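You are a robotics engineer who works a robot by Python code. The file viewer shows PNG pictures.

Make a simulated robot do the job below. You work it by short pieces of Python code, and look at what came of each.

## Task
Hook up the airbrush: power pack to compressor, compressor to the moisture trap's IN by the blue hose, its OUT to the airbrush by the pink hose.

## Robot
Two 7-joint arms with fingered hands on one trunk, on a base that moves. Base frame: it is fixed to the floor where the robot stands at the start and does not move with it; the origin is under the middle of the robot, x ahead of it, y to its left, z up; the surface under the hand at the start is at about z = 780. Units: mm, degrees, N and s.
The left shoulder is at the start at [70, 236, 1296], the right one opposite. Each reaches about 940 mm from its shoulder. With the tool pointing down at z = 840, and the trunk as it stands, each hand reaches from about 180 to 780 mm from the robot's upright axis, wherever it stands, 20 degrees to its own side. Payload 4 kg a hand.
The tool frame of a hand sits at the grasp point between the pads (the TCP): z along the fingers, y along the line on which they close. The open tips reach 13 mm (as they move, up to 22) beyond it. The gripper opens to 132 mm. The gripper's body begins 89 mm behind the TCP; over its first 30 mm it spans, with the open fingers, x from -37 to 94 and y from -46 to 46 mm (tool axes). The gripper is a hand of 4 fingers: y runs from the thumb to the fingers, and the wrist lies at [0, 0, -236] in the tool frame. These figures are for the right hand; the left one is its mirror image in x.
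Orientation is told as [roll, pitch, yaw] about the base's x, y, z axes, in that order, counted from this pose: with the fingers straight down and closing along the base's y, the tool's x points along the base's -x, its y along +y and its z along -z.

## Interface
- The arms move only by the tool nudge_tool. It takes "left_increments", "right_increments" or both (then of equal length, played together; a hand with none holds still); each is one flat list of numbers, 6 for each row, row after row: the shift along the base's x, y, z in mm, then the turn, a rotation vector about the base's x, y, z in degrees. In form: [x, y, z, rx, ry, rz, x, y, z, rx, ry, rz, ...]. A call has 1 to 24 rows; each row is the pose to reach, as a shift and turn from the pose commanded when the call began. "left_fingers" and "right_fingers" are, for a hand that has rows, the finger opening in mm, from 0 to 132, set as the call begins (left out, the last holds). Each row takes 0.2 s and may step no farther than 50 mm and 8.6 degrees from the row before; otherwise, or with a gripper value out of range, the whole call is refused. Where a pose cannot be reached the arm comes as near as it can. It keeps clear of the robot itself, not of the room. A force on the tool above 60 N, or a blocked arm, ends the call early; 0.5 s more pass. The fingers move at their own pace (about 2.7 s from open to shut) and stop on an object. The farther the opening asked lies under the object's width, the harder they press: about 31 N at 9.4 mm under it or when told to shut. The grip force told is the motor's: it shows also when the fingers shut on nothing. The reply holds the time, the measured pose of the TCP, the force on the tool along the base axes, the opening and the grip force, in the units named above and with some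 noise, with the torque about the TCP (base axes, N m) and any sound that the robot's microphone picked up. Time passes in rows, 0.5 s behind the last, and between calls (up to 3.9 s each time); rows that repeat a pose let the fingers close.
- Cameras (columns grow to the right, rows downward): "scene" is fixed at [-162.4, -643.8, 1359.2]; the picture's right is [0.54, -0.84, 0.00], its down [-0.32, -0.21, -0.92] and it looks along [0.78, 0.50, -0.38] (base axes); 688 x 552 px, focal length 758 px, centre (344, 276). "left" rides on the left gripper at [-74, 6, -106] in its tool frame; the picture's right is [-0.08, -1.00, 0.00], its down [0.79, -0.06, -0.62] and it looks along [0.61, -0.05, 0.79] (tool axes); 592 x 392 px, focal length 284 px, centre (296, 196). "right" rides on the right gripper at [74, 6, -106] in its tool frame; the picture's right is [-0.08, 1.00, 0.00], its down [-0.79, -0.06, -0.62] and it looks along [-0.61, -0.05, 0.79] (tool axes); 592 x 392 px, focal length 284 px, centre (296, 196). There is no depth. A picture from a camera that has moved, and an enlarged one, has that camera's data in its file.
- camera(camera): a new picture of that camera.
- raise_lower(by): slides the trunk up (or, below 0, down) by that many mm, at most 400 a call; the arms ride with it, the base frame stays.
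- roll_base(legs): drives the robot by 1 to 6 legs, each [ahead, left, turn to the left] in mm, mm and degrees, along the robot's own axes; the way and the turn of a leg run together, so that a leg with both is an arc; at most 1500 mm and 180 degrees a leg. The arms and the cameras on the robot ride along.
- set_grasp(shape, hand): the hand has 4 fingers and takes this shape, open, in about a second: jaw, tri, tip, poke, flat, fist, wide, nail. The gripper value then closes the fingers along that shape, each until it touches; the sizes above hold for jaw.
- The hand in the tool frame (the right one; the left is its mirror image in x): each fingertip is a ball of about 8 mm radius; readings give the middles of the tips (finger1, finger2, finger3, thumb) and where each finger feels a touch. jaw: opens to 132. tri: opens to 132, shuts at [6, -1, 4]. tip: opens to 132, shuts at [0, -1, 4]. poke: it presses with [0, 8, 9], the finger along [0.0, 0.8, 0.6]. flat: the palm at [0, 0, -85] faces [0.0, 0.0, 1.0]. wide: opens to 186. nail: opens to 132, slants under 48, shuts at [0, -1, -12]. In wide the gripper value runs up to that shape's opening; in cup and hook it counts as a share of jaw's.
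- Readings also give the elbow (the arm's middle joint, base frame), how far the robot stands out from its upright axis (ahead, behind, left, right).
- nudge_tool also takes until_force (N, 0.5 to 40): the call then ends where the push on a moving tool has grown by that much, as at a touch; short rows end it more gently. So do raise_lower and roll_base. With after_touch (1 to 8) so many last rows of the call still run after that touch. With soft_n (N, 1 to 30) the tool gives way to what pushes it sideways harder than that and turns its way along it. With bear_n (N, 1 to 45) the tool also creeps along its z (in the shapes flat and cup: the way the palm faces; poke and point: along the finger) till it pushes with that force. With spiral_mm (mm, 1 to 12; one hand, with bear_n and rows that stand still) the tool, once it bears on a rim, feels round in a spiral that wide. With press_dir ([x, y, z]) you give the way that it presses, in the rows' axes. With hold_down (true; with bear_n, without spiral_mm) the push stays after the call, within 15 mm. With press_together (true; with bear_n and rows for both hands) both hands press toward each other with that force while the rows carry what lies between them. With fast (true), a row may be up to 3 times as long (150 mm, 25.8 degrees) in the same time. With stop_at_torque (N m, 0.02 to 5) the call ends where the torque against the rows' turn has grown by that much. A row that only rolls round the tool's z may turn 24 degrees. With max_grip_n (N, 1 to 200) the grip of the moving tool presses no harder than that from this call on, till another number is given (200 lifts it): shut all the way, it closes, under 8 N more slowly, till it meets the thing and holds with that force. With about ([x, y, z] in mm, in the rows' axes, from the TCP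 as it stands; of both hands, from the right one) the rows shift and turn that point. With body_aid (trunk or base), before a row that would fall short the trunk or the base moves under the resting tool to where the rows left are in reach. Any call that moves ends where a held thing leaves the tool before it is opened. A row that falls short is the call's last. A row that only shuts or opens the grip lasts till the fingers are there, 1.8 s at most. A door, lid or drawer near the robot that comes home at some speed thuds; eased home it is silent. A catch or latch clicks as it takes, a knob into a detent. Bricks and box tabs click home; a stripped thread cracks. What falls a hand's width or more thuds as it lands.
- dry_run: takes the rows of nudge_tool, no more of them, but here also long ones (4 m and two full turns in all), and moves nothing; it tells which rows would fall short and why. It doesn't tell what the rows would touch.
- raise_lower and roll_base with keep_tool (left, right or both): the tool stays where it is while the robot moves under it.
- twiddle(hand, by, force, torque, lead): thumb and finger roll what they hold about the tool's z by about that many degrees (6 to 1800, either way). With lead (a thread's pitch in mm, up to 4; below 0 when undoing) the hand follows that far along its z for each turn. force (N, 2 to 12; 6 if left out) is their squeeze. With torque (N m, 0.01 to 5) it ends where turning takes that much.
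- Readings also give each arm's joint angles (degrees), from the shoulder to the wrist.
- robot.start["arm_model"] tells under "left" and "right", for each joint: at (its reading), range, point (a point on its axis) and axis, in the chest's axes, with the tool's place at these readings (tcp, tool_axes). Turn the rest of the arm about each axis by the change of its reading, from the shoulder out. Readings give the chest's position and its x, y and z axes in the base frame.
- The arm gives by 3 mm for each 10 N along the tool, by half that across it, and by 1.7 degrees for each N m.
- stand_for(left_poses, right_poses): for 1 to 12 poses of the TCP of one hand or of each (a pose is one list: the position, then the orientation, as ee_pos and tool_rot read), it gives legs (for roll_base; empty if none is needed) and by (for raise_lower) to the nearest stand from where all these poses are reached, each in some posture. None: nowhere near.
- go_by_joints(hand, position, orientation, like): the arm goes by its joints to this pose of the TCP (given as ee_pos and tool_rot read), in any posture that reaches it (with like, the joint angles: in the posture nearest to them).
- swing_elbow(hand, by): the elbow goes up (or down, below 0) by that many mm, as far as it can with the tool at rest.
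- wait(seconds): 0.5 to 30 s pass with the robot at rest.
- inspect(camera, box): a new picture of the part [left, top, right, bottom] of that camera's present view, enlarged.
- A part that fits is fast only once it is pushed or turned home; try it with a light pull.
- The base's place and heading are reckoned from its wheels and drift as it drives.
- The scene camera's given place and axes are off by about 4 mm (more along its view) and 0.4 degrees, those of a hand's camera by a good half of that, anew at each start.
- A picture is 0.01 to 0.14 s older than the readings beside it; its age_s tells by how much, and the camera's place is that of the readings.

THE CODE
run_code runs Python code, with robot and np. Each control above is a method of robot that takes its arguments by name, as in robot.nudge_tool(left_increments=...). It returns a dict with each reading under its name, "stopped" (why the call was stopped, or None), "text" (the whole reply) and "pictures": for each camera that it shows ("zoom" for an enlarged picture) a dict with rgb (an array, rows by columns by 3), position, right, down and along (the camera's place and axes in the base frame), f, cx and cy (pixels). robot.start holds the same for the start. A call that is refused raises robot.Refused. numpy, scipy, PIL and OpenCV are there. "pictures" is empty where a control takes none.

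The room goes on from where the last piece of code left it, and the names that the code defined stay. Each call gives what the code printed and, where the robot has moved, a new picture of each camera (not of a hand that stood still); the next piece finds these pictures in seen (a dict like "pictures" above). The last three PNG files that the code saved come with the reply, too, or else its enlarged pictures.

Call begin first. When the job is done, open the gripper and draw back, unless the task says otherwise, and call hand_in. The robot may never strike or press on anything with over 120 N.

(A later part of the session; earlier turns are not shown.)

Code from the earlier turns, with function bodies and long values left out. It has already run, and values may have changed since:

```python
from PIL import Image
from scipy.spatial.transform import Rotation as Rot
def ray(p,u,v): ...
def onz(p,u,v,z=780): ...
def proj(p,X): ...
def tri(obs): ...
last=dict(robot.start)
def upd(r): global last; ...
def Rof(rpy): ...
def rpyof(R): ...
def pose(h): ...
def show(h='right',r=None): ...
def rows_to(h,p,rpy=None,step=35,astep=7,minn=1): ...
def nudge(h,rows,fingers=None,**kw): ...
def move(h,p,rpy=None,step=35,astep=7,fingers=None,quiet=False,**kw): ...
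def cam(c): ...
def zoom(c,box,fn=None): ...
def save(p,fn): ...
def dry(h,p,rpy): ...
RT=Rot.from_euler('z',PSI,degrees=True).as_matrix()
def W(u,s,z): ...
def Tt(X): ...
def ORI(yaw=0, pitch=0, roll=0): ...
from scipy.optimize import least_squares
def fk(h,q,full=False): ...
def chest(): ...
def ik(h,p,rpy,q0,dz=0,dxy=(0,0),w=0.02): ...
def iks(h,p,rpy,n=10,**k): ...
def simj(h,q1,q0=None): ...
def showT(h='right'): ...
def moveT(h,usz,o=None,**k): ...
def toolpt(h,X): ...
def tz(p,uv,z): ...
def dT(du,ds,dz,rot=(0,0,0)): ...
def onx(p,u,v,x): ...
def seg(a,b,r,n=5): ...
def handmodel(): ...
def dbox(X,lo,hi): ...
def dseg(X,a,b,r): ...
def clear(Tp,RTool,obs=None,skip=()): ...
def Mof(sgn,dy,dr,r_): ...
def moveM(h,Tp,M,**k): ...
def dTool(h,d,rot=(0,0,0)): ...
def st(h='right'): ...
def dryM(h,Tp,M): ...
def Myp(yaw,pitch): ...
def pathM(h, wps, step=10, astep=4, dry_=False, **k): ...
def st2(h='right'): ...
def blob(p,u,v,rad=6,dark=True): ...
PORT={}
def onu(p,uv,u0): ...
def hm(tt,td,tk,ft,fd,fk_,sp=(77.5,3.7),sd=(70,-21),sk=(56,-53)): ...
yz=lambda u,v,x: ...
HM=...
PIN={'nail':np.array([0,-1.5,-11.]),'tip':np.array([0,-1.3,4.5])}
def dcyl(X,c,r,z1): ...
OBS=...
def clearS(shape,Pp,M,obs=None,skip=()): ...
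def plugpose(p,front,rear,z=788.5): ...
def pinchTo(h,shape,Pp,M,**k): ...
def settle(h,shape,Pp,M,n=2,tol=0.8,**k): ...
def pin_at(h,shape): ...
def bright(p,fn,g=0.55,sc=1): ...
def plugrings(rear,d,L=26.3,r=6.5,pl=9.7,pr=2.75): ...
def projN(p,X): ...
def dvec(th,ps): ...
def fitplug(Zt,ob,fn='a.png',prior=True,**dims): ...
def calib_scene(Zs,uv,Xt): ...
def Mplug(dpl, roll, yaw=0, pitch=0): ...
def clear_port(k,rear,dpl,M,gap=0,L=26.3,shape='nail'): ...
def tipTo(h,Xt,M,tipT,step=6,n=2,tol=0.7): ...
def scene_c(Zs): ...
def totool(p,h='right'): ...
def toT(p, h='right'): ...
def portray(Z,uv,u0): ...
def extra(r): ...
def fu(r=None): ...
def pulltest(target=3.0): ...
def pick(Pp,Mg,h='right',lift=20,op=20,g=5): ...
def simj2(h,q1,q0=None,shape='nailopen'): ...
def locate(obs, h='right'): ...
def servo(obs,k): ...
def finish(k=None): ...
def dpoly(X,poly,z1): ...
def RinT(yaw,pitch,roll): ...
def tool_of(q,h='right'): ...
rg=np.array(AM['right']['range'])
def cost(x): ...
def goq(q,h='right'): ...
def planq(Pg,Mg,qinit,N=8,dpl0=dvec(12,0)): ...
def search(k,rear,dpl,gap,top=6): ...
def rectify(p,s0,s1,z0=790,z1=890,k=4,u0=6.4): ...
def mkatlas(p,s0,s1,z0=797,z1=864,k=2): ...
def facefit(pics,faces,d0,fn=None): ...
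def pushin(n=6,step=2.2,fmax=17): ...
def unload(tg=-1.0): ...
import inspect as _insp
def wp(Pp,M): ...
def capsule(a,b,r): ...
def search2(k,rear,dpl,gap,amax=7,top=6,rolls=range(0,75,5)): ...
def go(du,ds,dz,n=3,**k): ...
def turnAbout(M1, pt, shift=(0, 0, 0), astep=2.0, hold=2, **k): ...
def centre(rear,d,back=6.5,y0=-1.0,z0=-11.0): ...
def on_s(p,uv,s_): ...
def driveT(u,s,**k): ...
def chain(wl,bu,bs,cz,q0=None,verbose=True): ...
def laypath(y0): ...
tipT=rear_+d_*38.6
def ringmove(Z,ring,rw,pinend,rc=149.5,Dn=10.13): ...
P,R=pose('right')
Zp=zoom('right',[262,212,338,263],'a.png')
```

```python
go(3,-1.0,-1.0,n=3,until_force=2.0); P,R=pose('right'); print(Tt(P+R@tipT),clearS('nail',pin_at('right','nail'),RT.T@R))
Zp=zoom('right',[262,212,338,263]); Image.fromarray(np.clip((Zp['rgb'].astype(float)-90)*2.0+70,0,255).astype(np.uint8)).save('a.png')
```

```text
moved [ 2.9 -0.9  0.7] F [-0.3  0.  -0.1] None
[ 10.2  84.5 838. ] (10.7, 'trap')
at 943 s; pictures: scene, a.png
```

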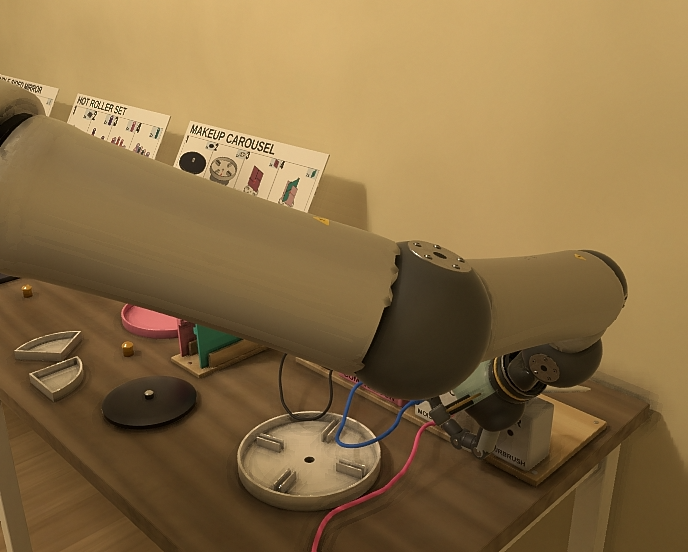

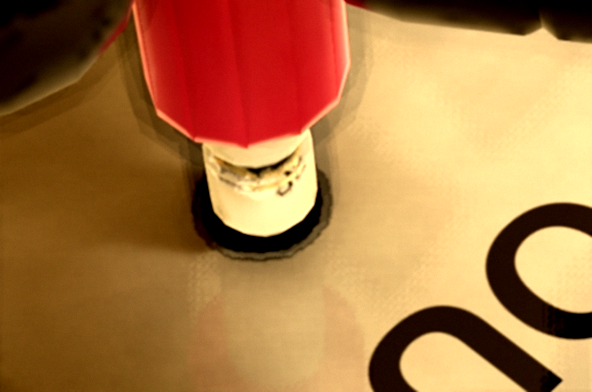

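```python
go(1.5,0.6,-0.7,n=2,until_force=2.0)
go(3.5,0,0,n=4,until_force=2.0); P,R=pose('right'); print(Tt(P+R@tipT),clearS('nail',pin_at('right','nail'),RT.T@R)); st2()
Zp=zoom('right',[262,205,338,256],'a.png')
```

```text
moved [ 2.2  0.9 -2.4] F [ 0.2 -0.3  0. ] None
moved [ 3.1  0.4 -0.1] F [-0.9  0.4  0.1] None
[ 15.5  85.8 835.6] (6.3, 'trap')
t 945.2 T [-19.5  91.  833. ] w 4.9 g 4.8 tips [-0.1, 10.0, -9.8] [-0.1, -14.1, -11.4] touch [None, [-1.7, 5.5, -2.7], None, [2.9, -8.1, -3.0]] F [-0.9  0.4  0.1] None
    spare [22.4, 83.3, 1.8] [-23.4, 82.2, 2.6]
at 945 s; pictures: scene, right, a.png
```

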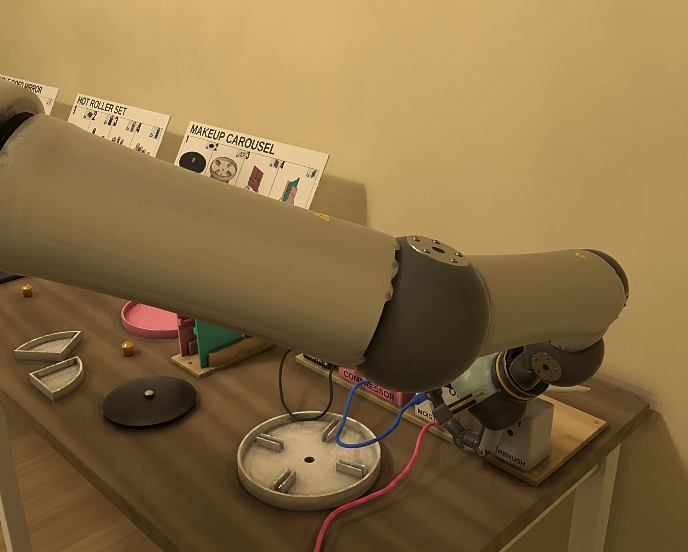

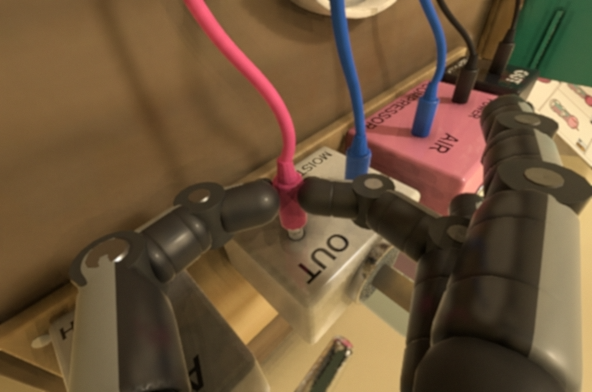

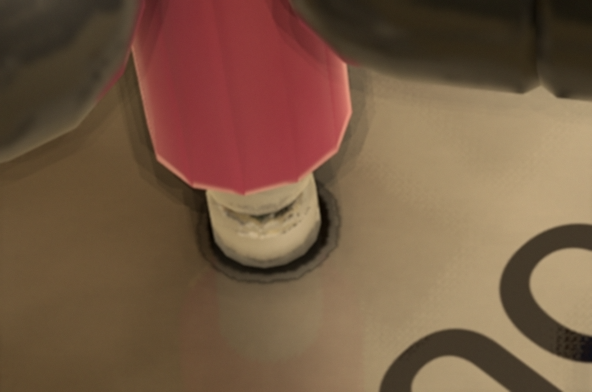

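```python
r=nudge('right',[[0]*6]*5,fingers=0,max_grip_n=16); st2()
def halfpush(n=4,flim=7):
    for i in range(n):
        f=fu(); cy=np.clip(f[1:]*0.25,-0.6,0.6)
        go(1.6,*cy,n=2,until_force=6); t_=last.get('right_touch'); tq=RT.T@np.array(last['right_ft_torque']); print('   ',t_,last['right_grip_force'],last['right_gripper_width'],np.round(tq,2).tolist())
        if not t_ or t_[0] or t_[2] or fu()[0]<-flim or np.linalg.norm(tq)>0.2: break
halfpush(4)
Zp=zoom('right',[262,205,338,256],'a.png'); P,R=pose('right'); print(Tt(P+R@tipT),clearS('nail',pin_at('right','nail'),RT.T@R))
```

```text
t 946.3 T [-19.4  91.  833. ] w 4.9 g 7.5 tips [-0.1, 10.0, -9.8] [-0.1, -14.1, -11.4] touch [None, [-2.6, 5.0, -3.0], None, [3.3, -7.7, -2.9]] F [-1.3  0.5  0.1] None
    spare [23.5, 78.5, 3.2] [-23.2, 78.0, 3.4]
moved [ 1.3 -0.  -0.1] F [-2.9 -0.4  0.1] None
    [None, [-0.8, 4.9, -2.8], None, [1.6, -7.6, -3.5]] 16.1 4.2 [0.03, -0.0, -0.01]
moved [-0.4 -0.7  0.8] F [-4.  -0.2 -0.2] None
    [None, [-0.6, 5.1, -3.5], None, [-0.3, -8.1, -3.0]] 16.3 3.7 [-0.02, -0.02, -0.04]
moved [ 2.4  0.5 -0.1] F [-3.1 -0.3  0.5] None
    [None, [-1.1, 4.8, -3.0], None, [0.0, -7.7, -2.7]] 16.1 3.7 [0.04, -0.02, -0.02]
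moved [-0.  -0.8 -0.6] F [-4.3  0.2  1.6] None
    [None, [-0.3, 5.1, -2.5], None, [2.1, -7.7, -2.7]] 15.7 3.7 [0.01, -0.03, 0.0]
[ 19.   84.9 835.6] (5.6, 'block')
at 951 s; pictures: scene, right, a.png
```

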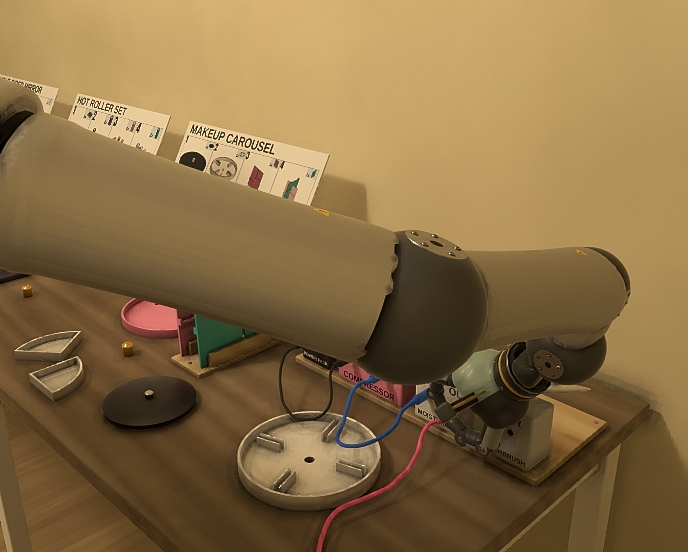

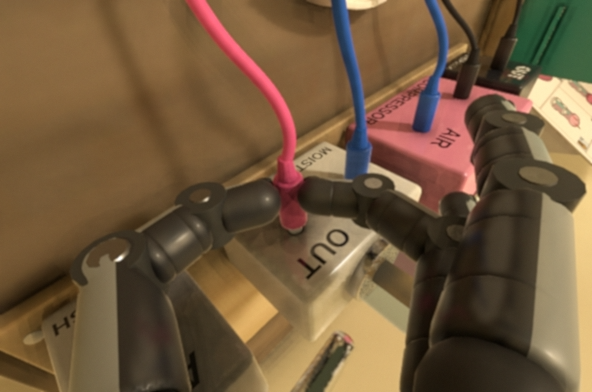

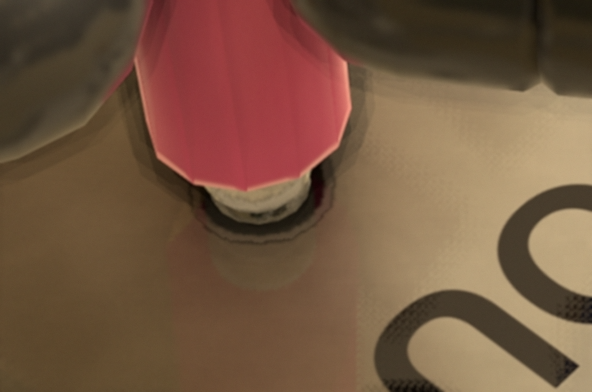

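```python
r=nudge('right',[[0]*6]*4,fingers=0,max_grip_n=24); st2()
u0=Tt(pose('right')[0])[0]
for i in range(5):
    sn=pushin(n=1,step=2.0,fmax=18); t_=last.get('right_touch')
    if sn or not t_ or t_[0] or t_[2] or Tt(pose('right')[0])[0]-u0>6.5 or fu()[0]<-17: break
print(sn,Tt(pose('right')[0])[0]-u0)
Zp=zoom('right',[262,205,338,256],'a.png'); P,R=pose('right'); print(Tt(P+R@tipT),clearS('nail',pin_at('right','nail'),RT.T@R))
```

```text
t 951.5 T [-15.9  90.  833. ] w 3.5 g 24.1 tips [-0.1, 10.0, -9.8] [-0.1, -14.1, -11.4] touch [None, [-2.0, 5.4, -3.5], None, [0.6, -8.0, -3.4]] F [-4.5  0.3  1.2] None
    spare [23.5, 78.5, 3.2] [-23.2, 78.0, 3.4]
T [-14.8  90.2 833.5] F [-6.5  0.1 -0. ] tq [0.01, -0.01, 0.01] g 23.7 [None, [0.1, 5.2, -2.7], None, [-0.2, -7.8, -3.2]]
T [-12.9  90.5 833.3] F [-10.4   0.9   0.3] tq [-0.02, 0.01, -0.01] g 23.7 [None, [0.2, 5.1, -3.5], None, [0.0, -7.5, -3.2]]
T [-10.   90.1 832.7] F [-11.   -1.6   0.6] tq [-0.02, -0.02, -0.06] g 23.9 [None, [0.1, 5.6, -2.6], None, [-1.1, -6.9, -3.5]]
   >> ['heard: snap']
T [ -7.8  89.4 833.5] F [-9.7 -1.  -0.1] tq [-0.03, 0.01, -0.03] g 23.9 [None, [-0.3, 6.3, -2.0], None, [-0.8, -6.6, -3.9]]
True 8.11092536902746
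[ 27.2  84.2 836. ] (-0.6, 'bowl')
at 956 s; pictures: scene, right, a.png
```

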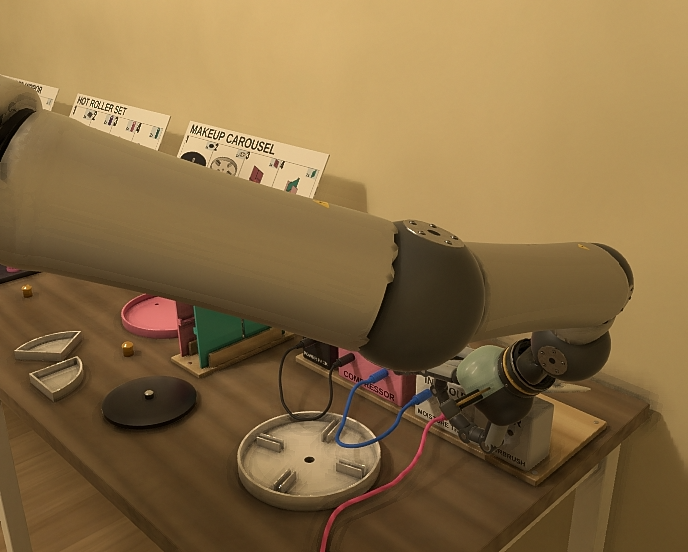

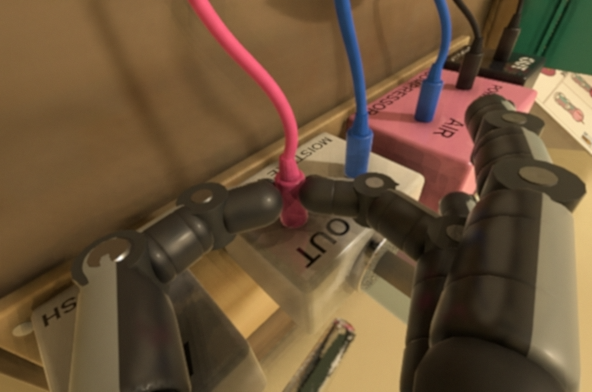

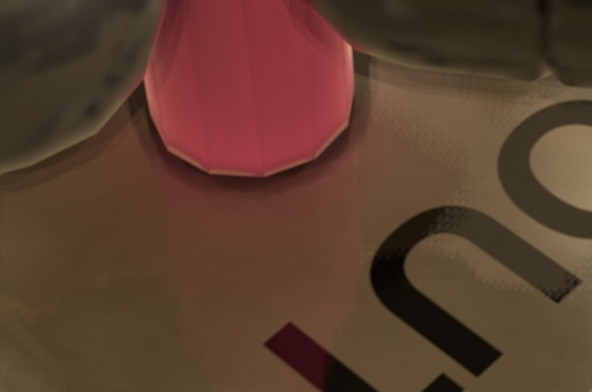

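```python
def pulltest():
    if fu()[0]>-11: r=nudge('right',[dT(0.5,0,0),dT(1.0,0,0),dT(1.0,0,0)],until_force=8); print('seat',fu(),Tt(pose('right')[0])); extra(r)
    for i in range(10):
        f=fu()
        if f[0]>2.2: break
        d=min(3,max(1,(3-f[0])*0.22)); cy=np.clip(f[1:]*0.15,-0.7,0.7); nudge('right',[dT(-d,*cy)]*3); extra(last); print('  u %.1f F'%Tt(pose('right')[0])[0],fu())
    nudge('right',[dT(0.8,0,0)]*2)
pulltest()
nudge('right',[[0]*6]*4,fingers=22,max_grip_n=200); st2()
P,R=pose('right'); M0=RT.T@R; p0=pin_at('right','nail'); zt=M0[:,2]
wps=[wp(p0+[-12,0,0]-6*zt,M0),wp(p0+[-28,0,0]-25*zt,M0),wp(p0+[-50,0,0]-50*zt,M0)]
for T_,M in wps: print(clearS('nailopen',T_+M@PIN['nail'],M))
r=pathM('right',wps,step=5,astep=3,until_force=3); st()
Zh=zoom('right',[200,80,400,212],'a.png')
```

```text
seat [-9.8 -0.1  0.1] [ -7.6  89.3 833.5]
  u -7.6 F [-5.  -0.5  0.7]
  u -7.6 F [-1.2 -1.   0.4]
  u -7.7 F [ 2.8 -0.2 -0.3]
t 962.3 T [ -8.7  90.5 834.4] w 22.1 g 0.2 tips [0.3, 18.4, -11.0] [-0.6, -19.3, -13.5] touch None F [ 0.  -0.2  0.1] None
    spare [23.2, 99.7, -9.5] [-23.2, 100.9, -11.1]
(13.3, 'block')
(32.3, 'block')
(47.9, 'brush')
end err [-0.6 -1.4 -0.4] []
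t 966.0 T [-63.8  54.5 869.7] w 22.1 g 0.0 tips [0.3, 18.4, -11.0] [-0.6, -19.3, -13.5] touch None F [ 0.4 -0.3  0.1] None
at 966 s; pictures: scene, right, a.png
```

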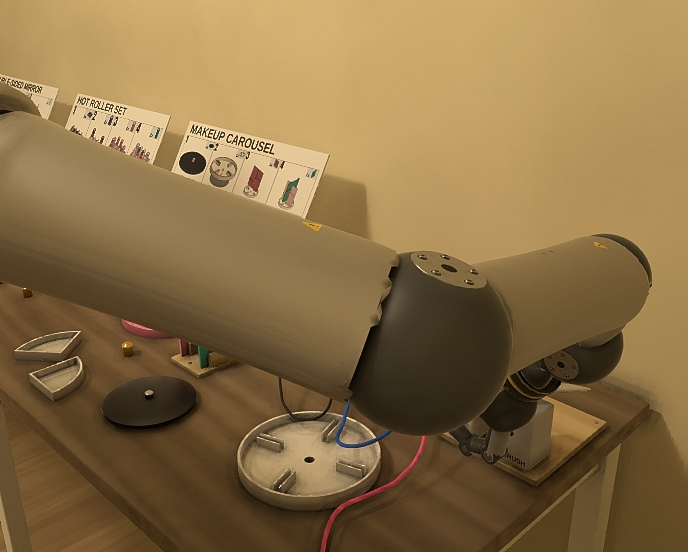

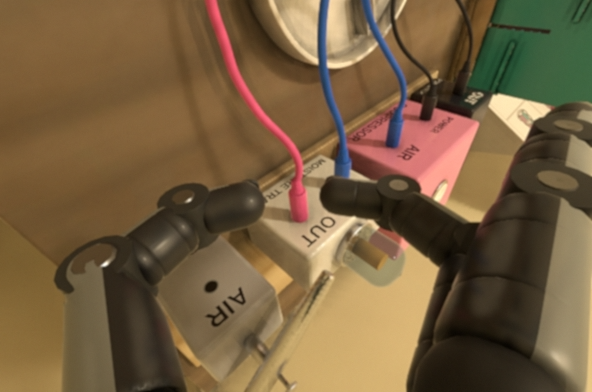

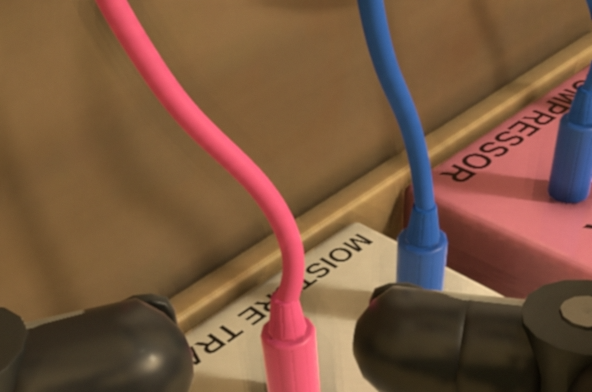

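```python
A1=zoom('right',[150,215,400,392],'a.png'); A1=toT(A1)
r=pathM('right',[wp((-90,20,900),RinT(0,-20,25))],step=10,astep=4,until_force=3); upd(robot.wait(seconds=0.5))
A2f=toT(cam('right')); A2=toT(zoom('right',[200,100,450,277],'b.png'))
r=pathM('right',[wp((-75,-15,935),RinT(10,-5,0))],step=10,astep=4,until_force=3); upd(robot.wait(seconds=0.5))
A3=toT(zoom('right',[196,50,446,227],'c.png')); st(); print(last['right_joint angles'],Tt(np.array(last['right_elbow'])),last['chest position'])
```

```text
end err [ 1.6 -1.   0.6] []
end err [1.  1.6 1. ] []
t 971.7 T [-74.9 -12.3 923.8] w 22.1 g 0.0 tips [0.3, 18.4, -11.0] [-0.6, -19.3, -13.5] touch None F [-0.2 -0.1 -0.2] None
[84.6, 55.9, -87.3, 92.1, -83.7, -5.4, 25.1] [-345.1 -158.3 1247.5] [44.0, 75.4, 1267.5]
at 972 s; pictures: scene, right, a.png, b.png, c.png
```

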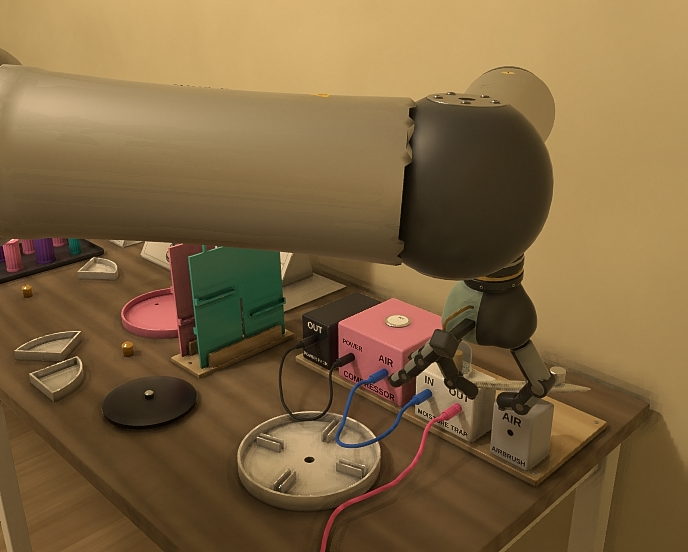

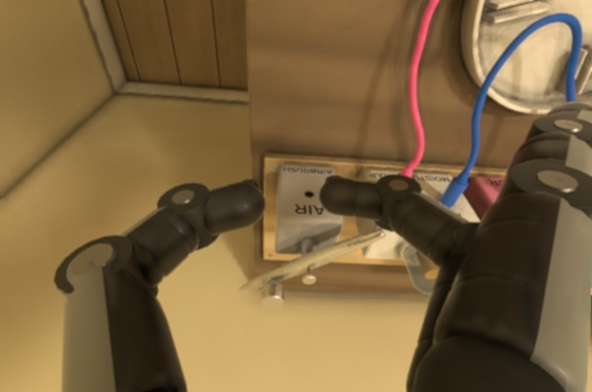

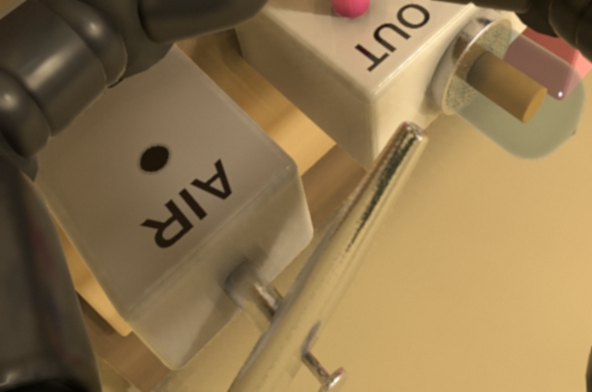

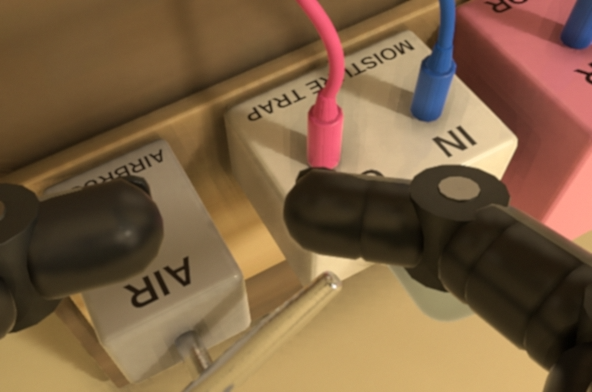

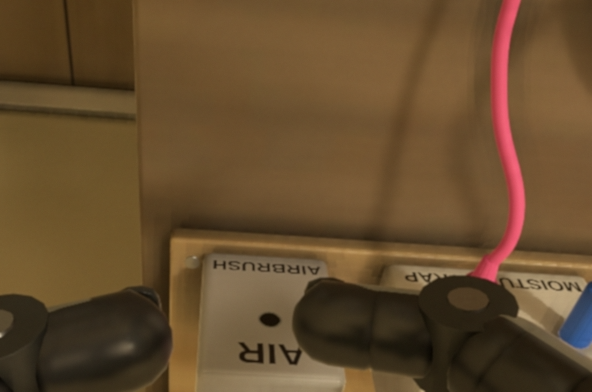

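```python
A3f=toT(cam('right'))
print('port',tri([(A1,154,158),(A3,269,320)]))
print('tail',tri([(A1,412,131),(A2,329,282),(A3f,382,234)]))
print('nose',tri([(A3f,240,289),(dict(seen['scene'],position=Tt(seen['scene']['position']),right=RT.T@seen['scene']['right'],down=RT.T@seen['scene']['down'],along=RT.T@seen['scene']['along']),590,390)]))
print('block top-left front',tri([(A1,295,166),(A2,241,277)]))
print('trap top-right front',tri([(A1,374,97),(A2,300,252)]))
print('A of AIR',tri([(A1,228,190),(A2,182,282)]))
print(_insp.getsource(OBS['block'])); print(len(HM['nail'][0]))
HPs,HRs=HM['nail']; print(np.c_[HPs,HRs].round(0)[::2].tolist())
```

```text
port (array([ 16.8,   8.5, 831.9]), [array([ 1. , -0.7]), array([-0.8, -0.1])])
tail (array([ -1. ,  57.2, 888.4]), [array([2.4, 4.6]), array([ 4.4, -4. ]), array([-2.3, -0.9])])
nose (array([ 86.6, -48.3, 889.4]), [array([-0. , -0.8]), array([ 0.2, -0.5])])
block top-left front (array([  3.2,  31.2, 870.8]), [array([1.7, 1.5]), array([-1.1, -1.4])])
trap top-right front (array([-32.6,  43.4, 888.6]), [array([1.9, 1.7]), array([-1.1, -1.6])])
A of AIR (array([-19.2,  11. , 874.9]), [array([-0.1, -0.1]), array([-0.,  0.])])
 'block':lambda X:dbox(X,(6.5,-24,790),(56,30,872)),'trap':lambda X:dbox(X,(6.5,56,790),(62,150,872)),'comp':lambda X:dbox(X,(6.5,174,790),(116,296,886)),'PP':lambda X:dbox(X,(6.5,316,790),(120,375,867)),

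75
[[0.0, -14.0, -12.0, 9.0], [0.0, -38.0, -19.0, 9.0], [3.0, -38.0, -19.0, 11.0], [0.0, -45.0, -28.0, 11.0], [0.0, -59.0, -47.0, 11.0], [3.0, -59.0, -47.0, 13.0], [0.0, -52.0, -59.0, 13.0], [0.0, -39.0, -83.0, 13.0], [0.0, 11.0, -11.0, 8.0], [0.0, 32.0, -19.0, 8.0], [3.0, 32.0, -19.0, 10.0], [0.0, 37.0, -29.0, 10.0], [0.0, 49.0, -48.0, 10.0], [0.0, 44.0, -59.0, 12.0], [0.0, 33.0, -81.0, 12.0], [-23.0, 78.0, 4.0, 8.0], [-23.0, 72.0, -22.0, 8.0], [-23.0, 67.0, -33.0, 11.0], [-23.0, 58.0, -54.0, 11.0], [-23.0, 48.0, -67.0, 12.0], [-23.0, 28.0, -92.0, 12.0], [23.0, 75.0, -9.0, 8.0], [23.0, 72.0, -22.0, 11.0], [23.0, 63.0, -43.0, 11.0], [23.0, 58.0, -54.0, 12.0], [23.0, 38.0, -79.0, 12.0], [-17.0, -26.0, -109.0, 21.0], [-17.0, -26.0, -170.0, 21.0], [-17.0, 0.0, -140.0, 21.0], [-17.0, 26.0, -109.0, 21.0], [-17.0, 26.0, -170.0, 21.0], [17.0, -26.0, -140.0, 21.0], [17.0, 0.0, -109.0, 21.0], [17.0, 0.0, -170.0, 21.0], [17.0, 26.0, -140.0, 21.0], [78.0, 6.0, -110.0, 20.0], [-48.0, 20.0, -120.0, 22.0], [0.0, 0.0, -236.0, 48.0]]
at 972 s; pictures: none, as the robot has not moved
```

```python
OBS['pnk1']=capsule((0,80,837),(-36,80,835),6.5)
print('right edge',portray(A3,(140,100),0) if False else [ (lambda o,d:o+d*(782-o[2])/d[2])(*ray(A3,*uv)) for uv in ((135,10),(141,200))])
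OBS['table']=lambda X:dbox(X,(-350,-50,740),(282,2000,782))
for th,rr in ((4,np.array([5,-3,-4.4])),(15,np.array([5,-2.5,-8.5])),(28,np.array([6,-2,-13.]))):
    print('theta',th)
    for ro in (60,65,70,75,80,85,90):
        print('  ',ro,[clear_port('AIRb',rr,dvec(th,0),Mplug(dvec(th,0),ro),gap=g) for g in (12,6,0)])
```

```text
right edge [array([-82.9, -50.3, 782. ]), array([ -4.2, -49. , 782. ])]
theta 4
   60 [(-0.9, 'brush'), (-1.2, 'brush'), (0.2, 'brush')]
   65 [(3.8, 'brush'), (2.6, 'brush'), (2.7, 'brush')]
   70 [(6.5, 'table'), (6.5, 'brush'), (3.6, 'board')]
   75 [(0.6, 'table'), (0.6, 'table'), (0.3, 'board')]
   80 [(-4.7, 'table'), (-4.7, 'table'), (-4.7, 'table')]
   85 [(-9.1, 'table'), (-9.1, 'table'), (-9.1, 'table')]
   90 [(-13.0, 'table'), (-13.0, 'table'), (-13.0, 'table')]
theta 15
   60 [(-0.6, 'brush'), (-0.7, 'brush'), (0.7, 'brush')]
   65 [(3.9, 'brush'), (2.8, 'brush'), (3.0, 'brush')]
   70 [(3.1, 'table'), (3.1, 'table'), (3.1, 'table')]
   75 [(-1.8, 'table'), (-1.8, 'table'), (-1.8, 'table')]
   80 [(-6.1, 'table'), (-6.1, 'table'), (-6.1, 'table')]
   85 [(-10.0, 'table'), (-10.0, 'table'), (-10.0, 'table')]
   90 [(-13.5, 'table'), (-13.5, 'table'), (-13.5, 'table')]
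theta 28
   60 [(0.6, 'brush'), (0.6, 'brush'), (2.1, 'brush')]
   65 [(4.6, 'brush'), (3.8, 'brush'), (4.1, 'brush')]
   70 [(0.2, 'table'), (0.2, 'table'), (0.2, 'table')]
   75 [(-3.9, 'table'), (-3.9, 'table'), (-3.9, 'table')]
   80 [(-7.7, 'table'), (-7.7, 'table'), (-7.7, 'table')]
   85 [(-11.1, 'table'), (-11.1, 'table'), (-11.1, 'table')]
   90 [(-14.0, 'table'), (-14.0, 'table'), (-14.0, 'table')]
at 972 s; pictures: none, as the robot has not moved
```

```python
r=pathM('right',[(np.array([-120,30,960.]),RinT(0,-30,10))],step=15,astep=4,until_force=5)
r=upd(robot.raise_lower(by=1434-last['chest position'][2],keep_tool='right')); st()
r=pathM('right',[(np.array([-170,70,960.]),RinT(0,-50,15))],step=15,astep=4,until_force=5)
r=upd(robot.swing_elbow(hand='right',by=-250)); st(); print(last['right_joint angles'],Tt(np.array(last['right_elbow'])),last['chest position'])
Zl=zoom('left',[452,70,592,210],'a.png')
```

```text
end err [-0.1  0.6  0.5] []
t 978.0 T [-120.8   30.1  960.9] w 22.1 g 0.0 tips [0.3, 18.4, -11.0] [-0.6, -19.3, -13.5] touch None F [0.4 0.5 0.1] None
end err [1.3 0.2 1.7] []
t 984.5 T [-169.    70.6  961.4] w 22.1 g 0.1 tips [0.3, 18.4, -11.0] [-0.6, -19.3, -13.5] touch None F [-0.4  0.8  0.3] None
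[-30.4, 20.6, 7.5, 121.7, -24.0, -34.1, -44.6] [-698.5  -14.7 1135.5] [41.0, 77.1, 1431.1]
at 985 s; pictures: scene, right, left, a.png
```

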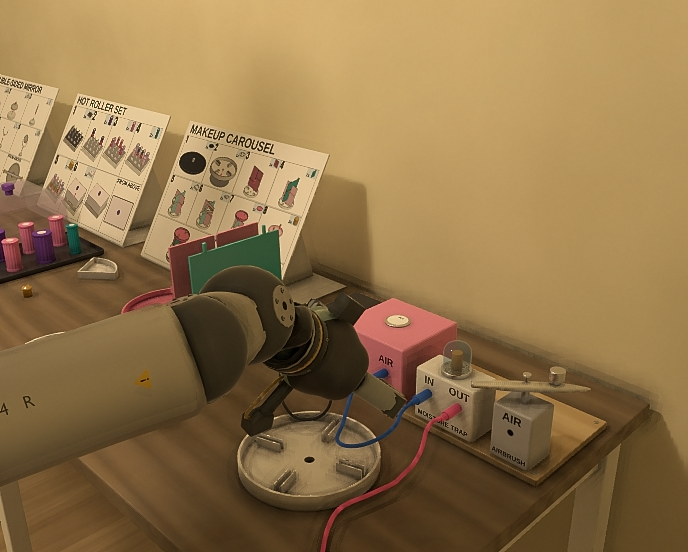

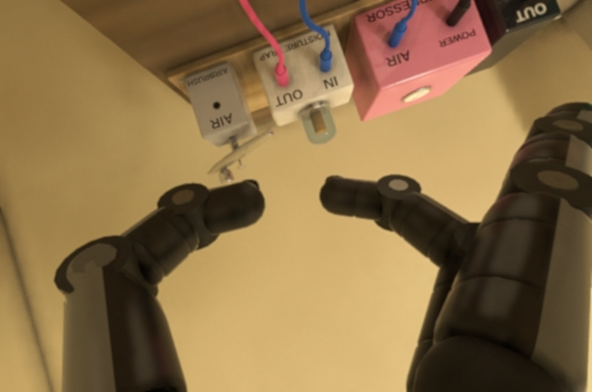

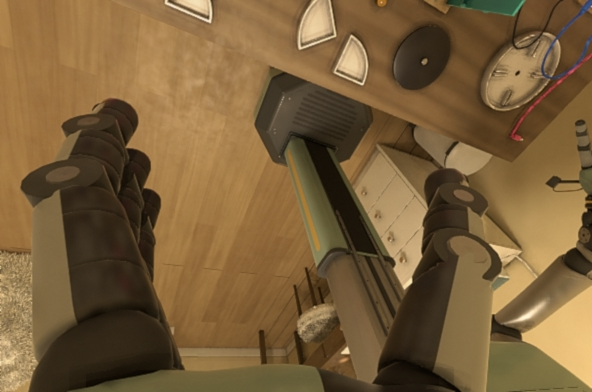

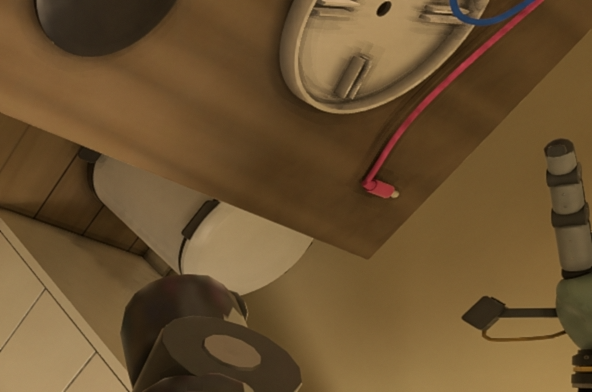

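```python
a,b,yw=plugpose(Zl,(388,192),(371,186))
Mg=RinT(yw,-22,4); dv=(a-b)/np.linalg.norm(a-b)
wps=[wp((-230,50,930),RinT(yw/2,-35,8)),wp(np.r_[(b-dv*5)[:2],860],Mg)]
pathM('right',wps,dry_=True)
r=pathM('right',wps,step=20,astep=6,until_force=8,fingers=20); st(); print(last['right_joint angles'],Tt(np.array(last['right_elbow'])),last['chest position'])
Zh=zoom('right',[190,20,410,166],'a.png')
```

```text
front [-279.1   25.5  788.5] rear [-280.9   51.5  788.5] len 26.1 yaw -86.0
23 every row is in reach
end err [-0.  -0.6 -1.5] []
t 994.8 T [-278.8   52.   848.4] w 19.8 g 0.0 tips [0.4, 18.3, -11.6] [-0.2, -19.5, -12.3] touch None F [ 1.2  0.4 -0.7] None
[-2.1, 36.6, -49.9, 109.2, 47.2, -94.7, 2.4] [-555.7  -75.5 1136.3] [41.5, 76.9, 1431.0]
at 995 s; pictures: scene, right, a.png
```

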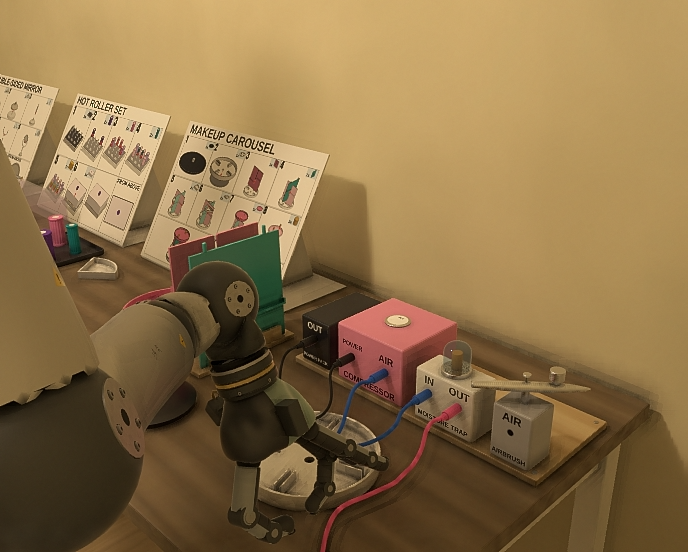

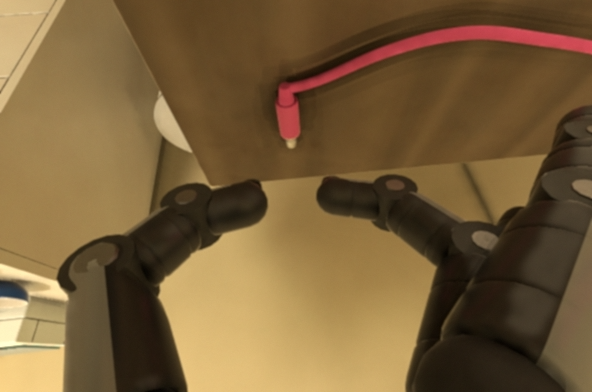

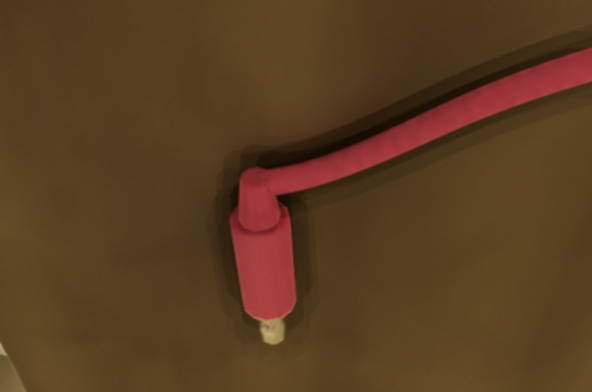

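```python
pr3=seen['right']; sc=seen['scene']
a,b,yw=plugpose(Zh,(270,301),(260,217))
dv=(a-b)/np.linalg.norm(a-b); mid=(a+b)/2; Pp=mid-dv*(13.15-5.5); Pp[2]=788.5; Mg=RinT(yw,-22,4); print(Pp)
for z in (785,797):
    H=np.array([tz(pr3,uv,z) for uv in ((300,86),(340,71),(400,47),(450,36),(490,32),(540,37),(588,46))]); print(z,H[:,:2].round(0).tolist())
print('scene',[tz(sc,uv,785)[:2].round(0).tolist() for uv in ((325,545),(332,518),(360,498),(390,485),(412,462))])
for t in ([23,100,-10],[-23,100,-10],[23,85,0],[0,20,-11]): print(t,Pp+Mg@(np.array(t)-PIN['nail']))
```

```text
front [-277.8   18.8  788.5] rear [-279.4   45.3  788.5] len 26.5 yaw -86.5
[-279.1   39.7  788.5]
785 [[-271.0, 52.0], [-249.0, 60.0], [-219.0, 72.0], [-194.0, 76.0], [-174.0, 77.0], [-143.0, 73.0], [-110.0, 65.0]]
797 [[-273.0, 62.0], [-253.0, 69.0], [-225.0, 80.0], [-203.0, 84.0], [-184.0, 85.0], [-156.0, 80.0], [-125.0, 74.0]]
scene [[-239.0, 70.0], [-204.0, 95.0], [-157.0, 97.0], [-115.0, 88.0], [-62.0, 99.0]]
[23, 100, -10] [-178.6   66.9  786.1]
[-23, 100, -10] [-177.2   24.2  803.3]
[23, 85, 0] [-192.7   62.3  775.8]
[0, 20, -11] [-257.7   41.   790. ]
at 995 s; pictures: none, as the robot has not moved
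```

```python
Mg=RinT(yw-5,-22,4); print(clearS('nailopen',Pp+[0,0,2],Mg,skip=('table',)))
r=pinchTo('right','nail',Pp+[0,0,22],Mg,step=10,astep=4)
ok=pick(Pp,Mg,op=20); print(ok)
Zh=zoom('right',[215,150,365,250],'a.png')
```

```text
(27.5, 'dish')
right t 996.4 T [-276.5   36.3  799.6] err [ 0.5  0.8 -0.8] F(T) [-0.6 -0.9 -0.7] w 19.8 g 0.0 stop None
pinch at [-276.6   38.1  797.6]
t 999.8 T [-275.7   34.5  780.2] w 19.9 g 0.1 tips [0.4, 18.3, -11.6] [0.4, -20.1, -11.9] touch None F [ 0.2 -0.1  0. ] stopped in row 8 (right hand): the force on the tool changed by as much as was asked; the commanded pose now lies on the row's line, as far along as the tool got
  pinch [-277.8   38.7  790.2]
  pinch [-278.1   38.6  789.8] [None, None, None, [6.2, -21.8, -4.0]]
t 1004.4 T [-273.2   34.3  780.5] w 9.4 g 5.3 tips [-0.4, 10.8, -10.7] [-0.1, -14.7, -13.2] touch [[25.1, 95.8, -2.0], [0.4, 5.9, -9.2], None, [1.3, -8.5, -10.3]] F [0.6 0.6 4.4] None
    spare [23.0, 97.4, -7.2] [-22.3, 83.5, 1.0]
t 1005.6 T [-275.3   34.8  797.6] w 8.1 g 3.3 tips [-0.4, 10.8, -10.7] [-0.1, -14.7, -13.2] touch [None, [0.6, 4.9, -8.2], None, [2.6, -8.2, -9.9]] F [-0.3 -0.5 -0.6] None
    spare [23.0, 87.8, -1.8] [-23.6, 88.0, -1.9]
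True
at 1006 s; pictures: scene, right, a.png
```

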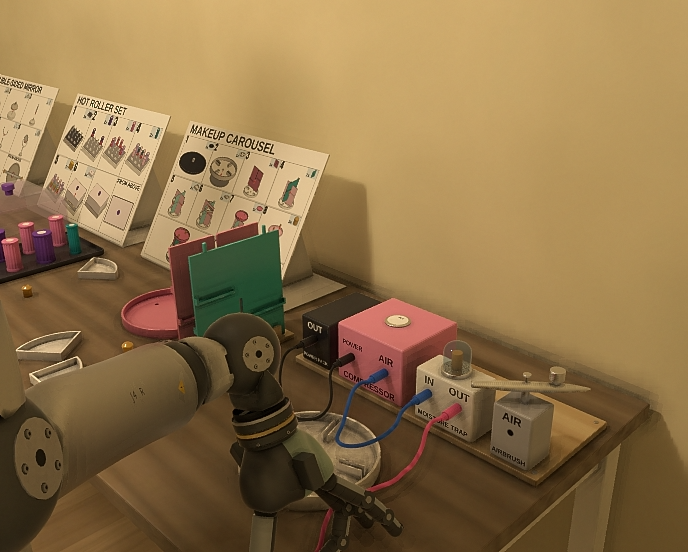

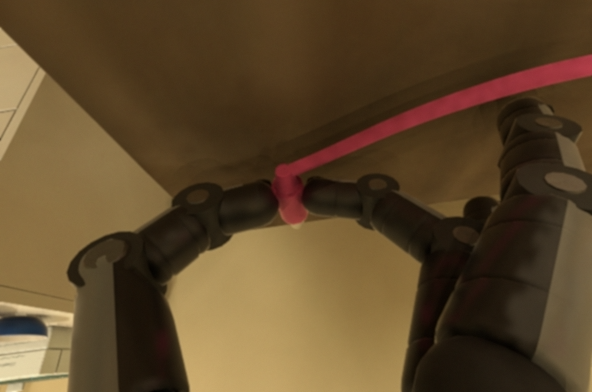

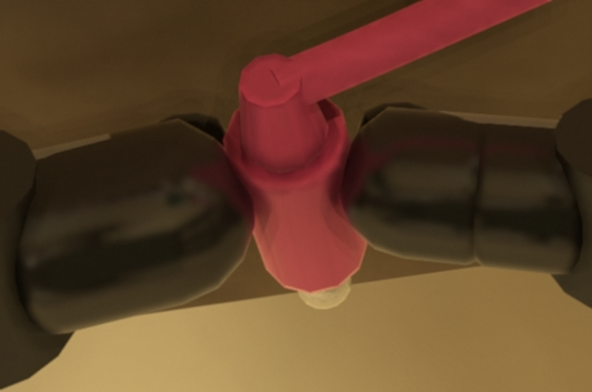

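```python
r=nudge('right',[[0]*6]*5,fingers=0,max_grip_n=11); st2()
wps=[wp((-268,28,835),RinT(-91,-22,4)),wp((-238,-12,850),RinT(-85,-20,6)),wp((-175,-32,858),RinT(-55,-18,10)),wp((-115,-22,860),RinT(-20,-14,18)),wp((-90,-8,858),RinT(0,-12,28))]
pathM('right',wps,dry_=True)
for T_,M in wps: print(clearS('nail',T_+M@PIN['nail'],M))
r=pathM('right',wps,step=8,astep=3.5,until_force=5); st2(); print(last['right_joint angles'],Tt(np.array(last['right_elbow'])),last['chest position'])
Zh=zoom('right',[215,150,365,250]); Image.fromarray((255*(Zh['rgb']/255.)**0.55).astype(np.uint8)).save('a.png')
```

```text
t 1006.7 T [-275.4   34.8  797.4] w 8.3 g 5.0 tips [-0.4, 10.8, -10.7] [-0.1, -14.1, -12.6] touch [None, [-0.5, 5.5, -8.7], None, [0.9, -7.3, -9.9]] F [ 0.2 -0.1 -0.2] None
    spare [22.6, 83.0, 1.0] [-22.9, 83.3, 0.8]
35 every row is in reach
(28.0, 'table')
(46.4, 'table')
(60.7, 'table')
(47.7, 'pnk1')
(45.7, 'pnk1')
end err [-0.6 -0.7  1.4] []
t 1017.6 T [-88.3  -2.4 850.6] w 8.3 g 5.2 tips [-0.4, 10.8, -10.7] [-0.1, -14.1, -12.6] touch [None, [0.1, 5.3, -7.8], None, [0.8, -8.2, -10.4]] F [-1.1 -0.7  1.2] None
    spare [22.6, 83.0, 1.0] [-22.9, 83.3, 0.8]
[29.1, -2.8, 64.1, 62.2, -53.5, -92.6, -90.3] [-381.    97.4 1136. ] [45.3, 76.4, 1431.9]
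at 1018 s; pictures: scene, right, a.png
```

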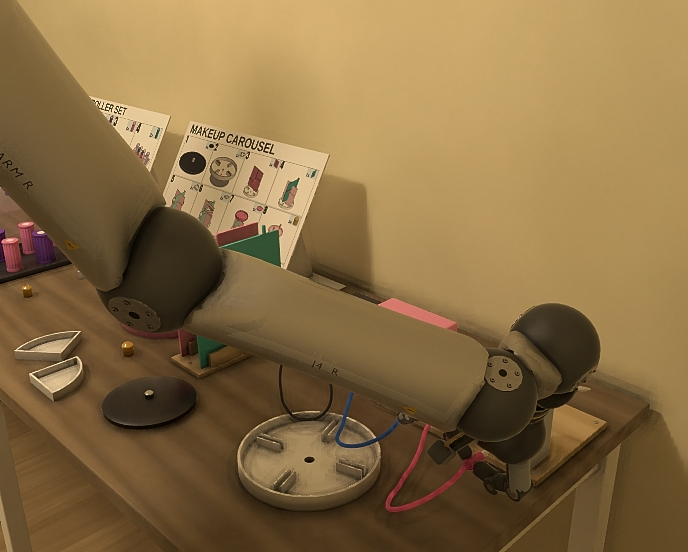

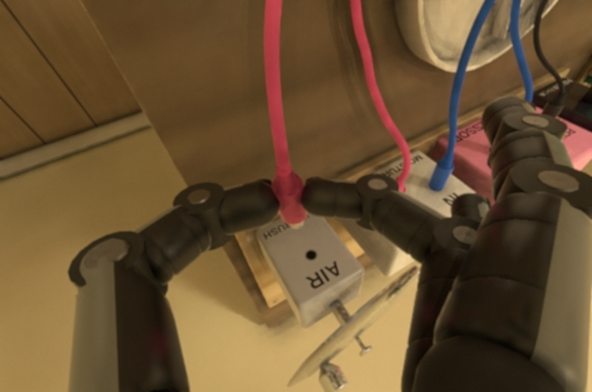

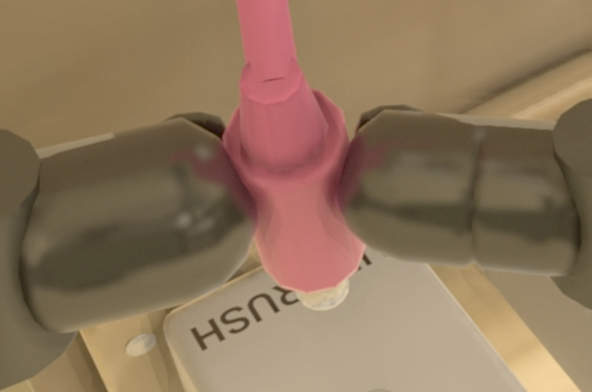

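```python
ob=dict(rear_l=224,rear_r=347,rear_b=182,front_l=262,front_r=365,front_b=291,pin_b=310,pin_x=323)
rear_,d_=fitplug(totool(Zh),ob,prior=False,pl=12.3,pr=3.5); tipT=rear_+38.6*d_
for ro in (62,64,66,68,70):
    print(ro,[[clear_port('AIRb',rear_,d_,Mplug(d_,ro,yaw=y_,pitch=p_),gap=g) for g in (6,0)] for y_,p_ in ((0,0),(0,3),(3,0),(-3,0))])
Mi=Mplug(d_,66); Tg=PORT['AIRb']+[17,4,0]-Mi@tipT
P,R=pose('right')
for bu,cz in ((-630,1280),(-630,1150),(-580,1280),(-580,1180)):
    print(bu,cz); chain([(Tt(P),RT.T@R),(Tg-[50,0,-10],Mi),(Tg,Mi)],bu,347,cz)
```

```text
rear [  6.4  -3.1 -10.2] theta 20.1 psi 2.0 axis at x=0 [ 0.  -2.8 -7.8] res [ 0.4 -0.5 -0.7  0.3  0.2  2.7 -2.  -0.4]
62 [[(1.3, 'brush'), (2.9, 'brush')], [(1.6, 'brush'), (4.0, 'brush')], [(1.0, 'brush'), (2.3, 'brush')], [(1.6, 'brush'), (3.6, 'brush')]]
64 [[(2.4, 'brush'), (3.5, 'brush')], [(2.4, 'brush'), (4.3, 'brush')], [(2.3, 'brush'), (3.1, 'brush')], [(2.6, 'brush'), (4.0, 'brush')]]
66 [[(3.5, 'brush'), (4.3, 'brush')], [(3.3, 'brush'), (4.8, 'brush')], [(3.5, 'brush'), (4.0, 'brush')], [(3.6, 'brush'), (4.6, 'brush')]]
68 [[(4.7, 'brush'), (5.1, 'table')], [(4.3, 'brush'), (5.3, 'brush')], [(4.8, 'brush'), (4.9, 'brush')], [(4.7, 'brush'), (4.9, 'table')]]
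70 [[(3.1, 'table'), (3.1, 'table')], [(5.1, 'table'), (5.1, 'table')], [(3.3, 'table'), (3.3, 'table')], [(3.0, 'table'), (3.0, 'table')]]
-630 1280
   [-88.  -2. 851.] [  30.  -11.   49.   93.    0. -115. -128.] e 4 mg 0 elbow [-373.  157.  991.]
   [-54.  14. 847.] [  48.   -6.   85.   67.   -0. -115. -132.] e 26 mg 0 elbow [-300.  119. 1051.]
   [ -4.  14. 837.] [  52.    4.   96.   46.  -33. -112. -104.] e 0 mg 3 elbow [-292.   59. 1067.]
-630 1150
   [-88.  -2. 851.] [  29.  -16.   42.  113.    0. -115. -120.] e 59 mg 0 elbow [-377.  187.  864.]
   [-54.  14. 847.] [  53.  -23.   79.  100.    0. -115. -122.] e 77 mg 0 elbow [-291.  219.  957.]
   [ -4.  14. 837.] [  57.  -12.   79.   79.   -0. -115. -121.] e 50 mg 0 elbow [-269.  156.  965.]
-580 1280
   [-88.  -2. 851.] [  24.  -16.   51.  105.    0. -115. -131.] e 18 mg 0 elbow [-357.  187.  977.]
   [-54.  14. 847.] [  45.  -16.   87.   85.   -0. -115. -135.] e 52 mg 0 elbow [-267.  177. 1040.]
   [ -4.  14. 837.] [  48.   -5.   85.   64.   -0. -115. -133.] e 20 mg 0 elbow [-252.  110. 1049.]
-580 1180
   [-88.  -2. 851.] [  22.  -20.   45.  121.    0. -115. -125.] e 59 mg 0 elbow [-364.  210.  879.]
   [-54.  14. 847.] [  45.  -23.   75.  103.    9. -115. -131.] e 90 mg 0 elbow [-270.  220.  953.]
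   [ -4.  14. 837.] [  52.  -19.   81.   92.   -0. -115. -126.] e 65 mg 0 elbow [-242.  196.  975.]
at 1018 s; pictures: a.png
```

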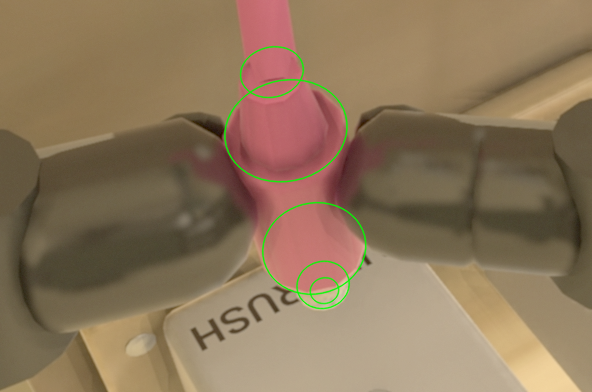

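```python
def family(T_,M,bu,cz,q3s=(-100,-80,-60,-40,-20,0,20,40,60)):
    bT=Tt(np.r_[last['robot x, y, heading'][:2],0]); d=RT@np.array([bu-bT[0],0,0]); c,C=chest(); c=c+[d[0],d[1],cz-c[2]]
    Pt=C.T@(W(*T_)-c); Qt=C.T@RT@M; q=np.array([50,40,-70,60,-50,20,10.]); out=[]
    for q3 in q3s:
        def f(x):
            qq=np.r_[x[:2],q3,x[2:]]; P,Q=fk('right',qq); return np.r_[P-Pt,Rot.from_matrix(Q@Qt.T).as_rotvec(degrees=True)*3]
        s=least_squares(f,np.r_[q[:2],q[3:]],max_nfev=60); q=np.r_[s.x[:2],q3,s.x[2:]]; mg=np.min(np.minimum(q-rg[:,0],rg[:,1]-q))
        print('   ',q.round(0),'e %.1f mg %.0f'%(np.linalg.norm(s.fun),mg),'elbow',Tt(c+C@fk('right',q,True)[2][3]).round(0))
Mi=Mplug(d_,67); Tg=PORT['AIRb']+[17,4,0]-Mi@tipT
print('now'); family(Tt(P),RT.T@R,-631,1432)
print('target'); family(Tg,Mi,-631,1280)
```

```text
now
    [  59.   54. -100.   67.  -32.   21.   19.] e 0.0 mg 47 elbow [-373. -151. 1310.]
    [ 48.  54. -80.  65. -43.  16.   9.] e 0.0 mg 41 elbow [-389. -148. 1283.]
    [ 39.  51. -60.  62. -53.   9.  -1.] e 0.0 mg 31 elbow [-402. -139. 1255.]
    [ 31.  46. -40.  58. -63.  -1. -10.] e 0.0 mg 21 elbow [-412. -122. 1225.]
    [ 26.  39. -20.  55. -71. -14. -20.] e 0.0 mg 13 elbow [-418.  -97. 1197.]
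    [ 23.  31.   0.  51. -77. -30. -29.] e 0.0 mg 7 elbow [-417.  -66. 1172.]
    [ 24.  23.  20.  49. -81. -48. -39.] e 0.0 mg 3 elbow [-410.  -31. 1155.]
    [ 26.  14.  40.  48. -82. -67. -49.] e 0.0 mg 2 elbow [-399.    8. 1144.]
    [ 29.   3.  60.  54. -72. -87. -70.] e 0.0 mg 12 elbow [-384.   64. 1138.]
target
    [  58.   51. -100.   49.    2.   63.   52.] e 0.0 mg 47 elbow [-364. -140. 1149.]
    [ 54.  48. -80.  43. -34.  62.  22.] e 0.0 mg 41 elbow [-358. -127. 1135.]
    [ 52.  42. -60.  29. -66.  52.  -7.] e 6.5 mg 18 elbow [-337.  -99. 1122.]
    [ 49.  39. -40.  24. -78.  36. -19.] e 12.7 mg 6 elbow [-336.  -91. 1113.]
    [ 48.  36. -20.  18. -85.  17. -27.] e 16.4 mg -1 elbow [-332.  -83. 1109.]
    [ 48.  34.   0.  12. -89.  -3. -34.] e 18.3 mg -5 elbow [-329.  -80. 1109.]
    [ 49.  32.  20.   5. -88. -23. -41.] e 18.9 mg -4 elbow [-329.  -83. 1113.]
    [ 51.  33.  40.  -5. -82. -44. -52.] e 17.3 mg -7 elbow [-333.  -95. 1122.]
    [ 52.  36.  60. -16. -64. -63. -73.] e 10.7 mg -18 elbow [-346. -115. 1131.]
at 1018 s; pictures: none, as the robot has not moved
```

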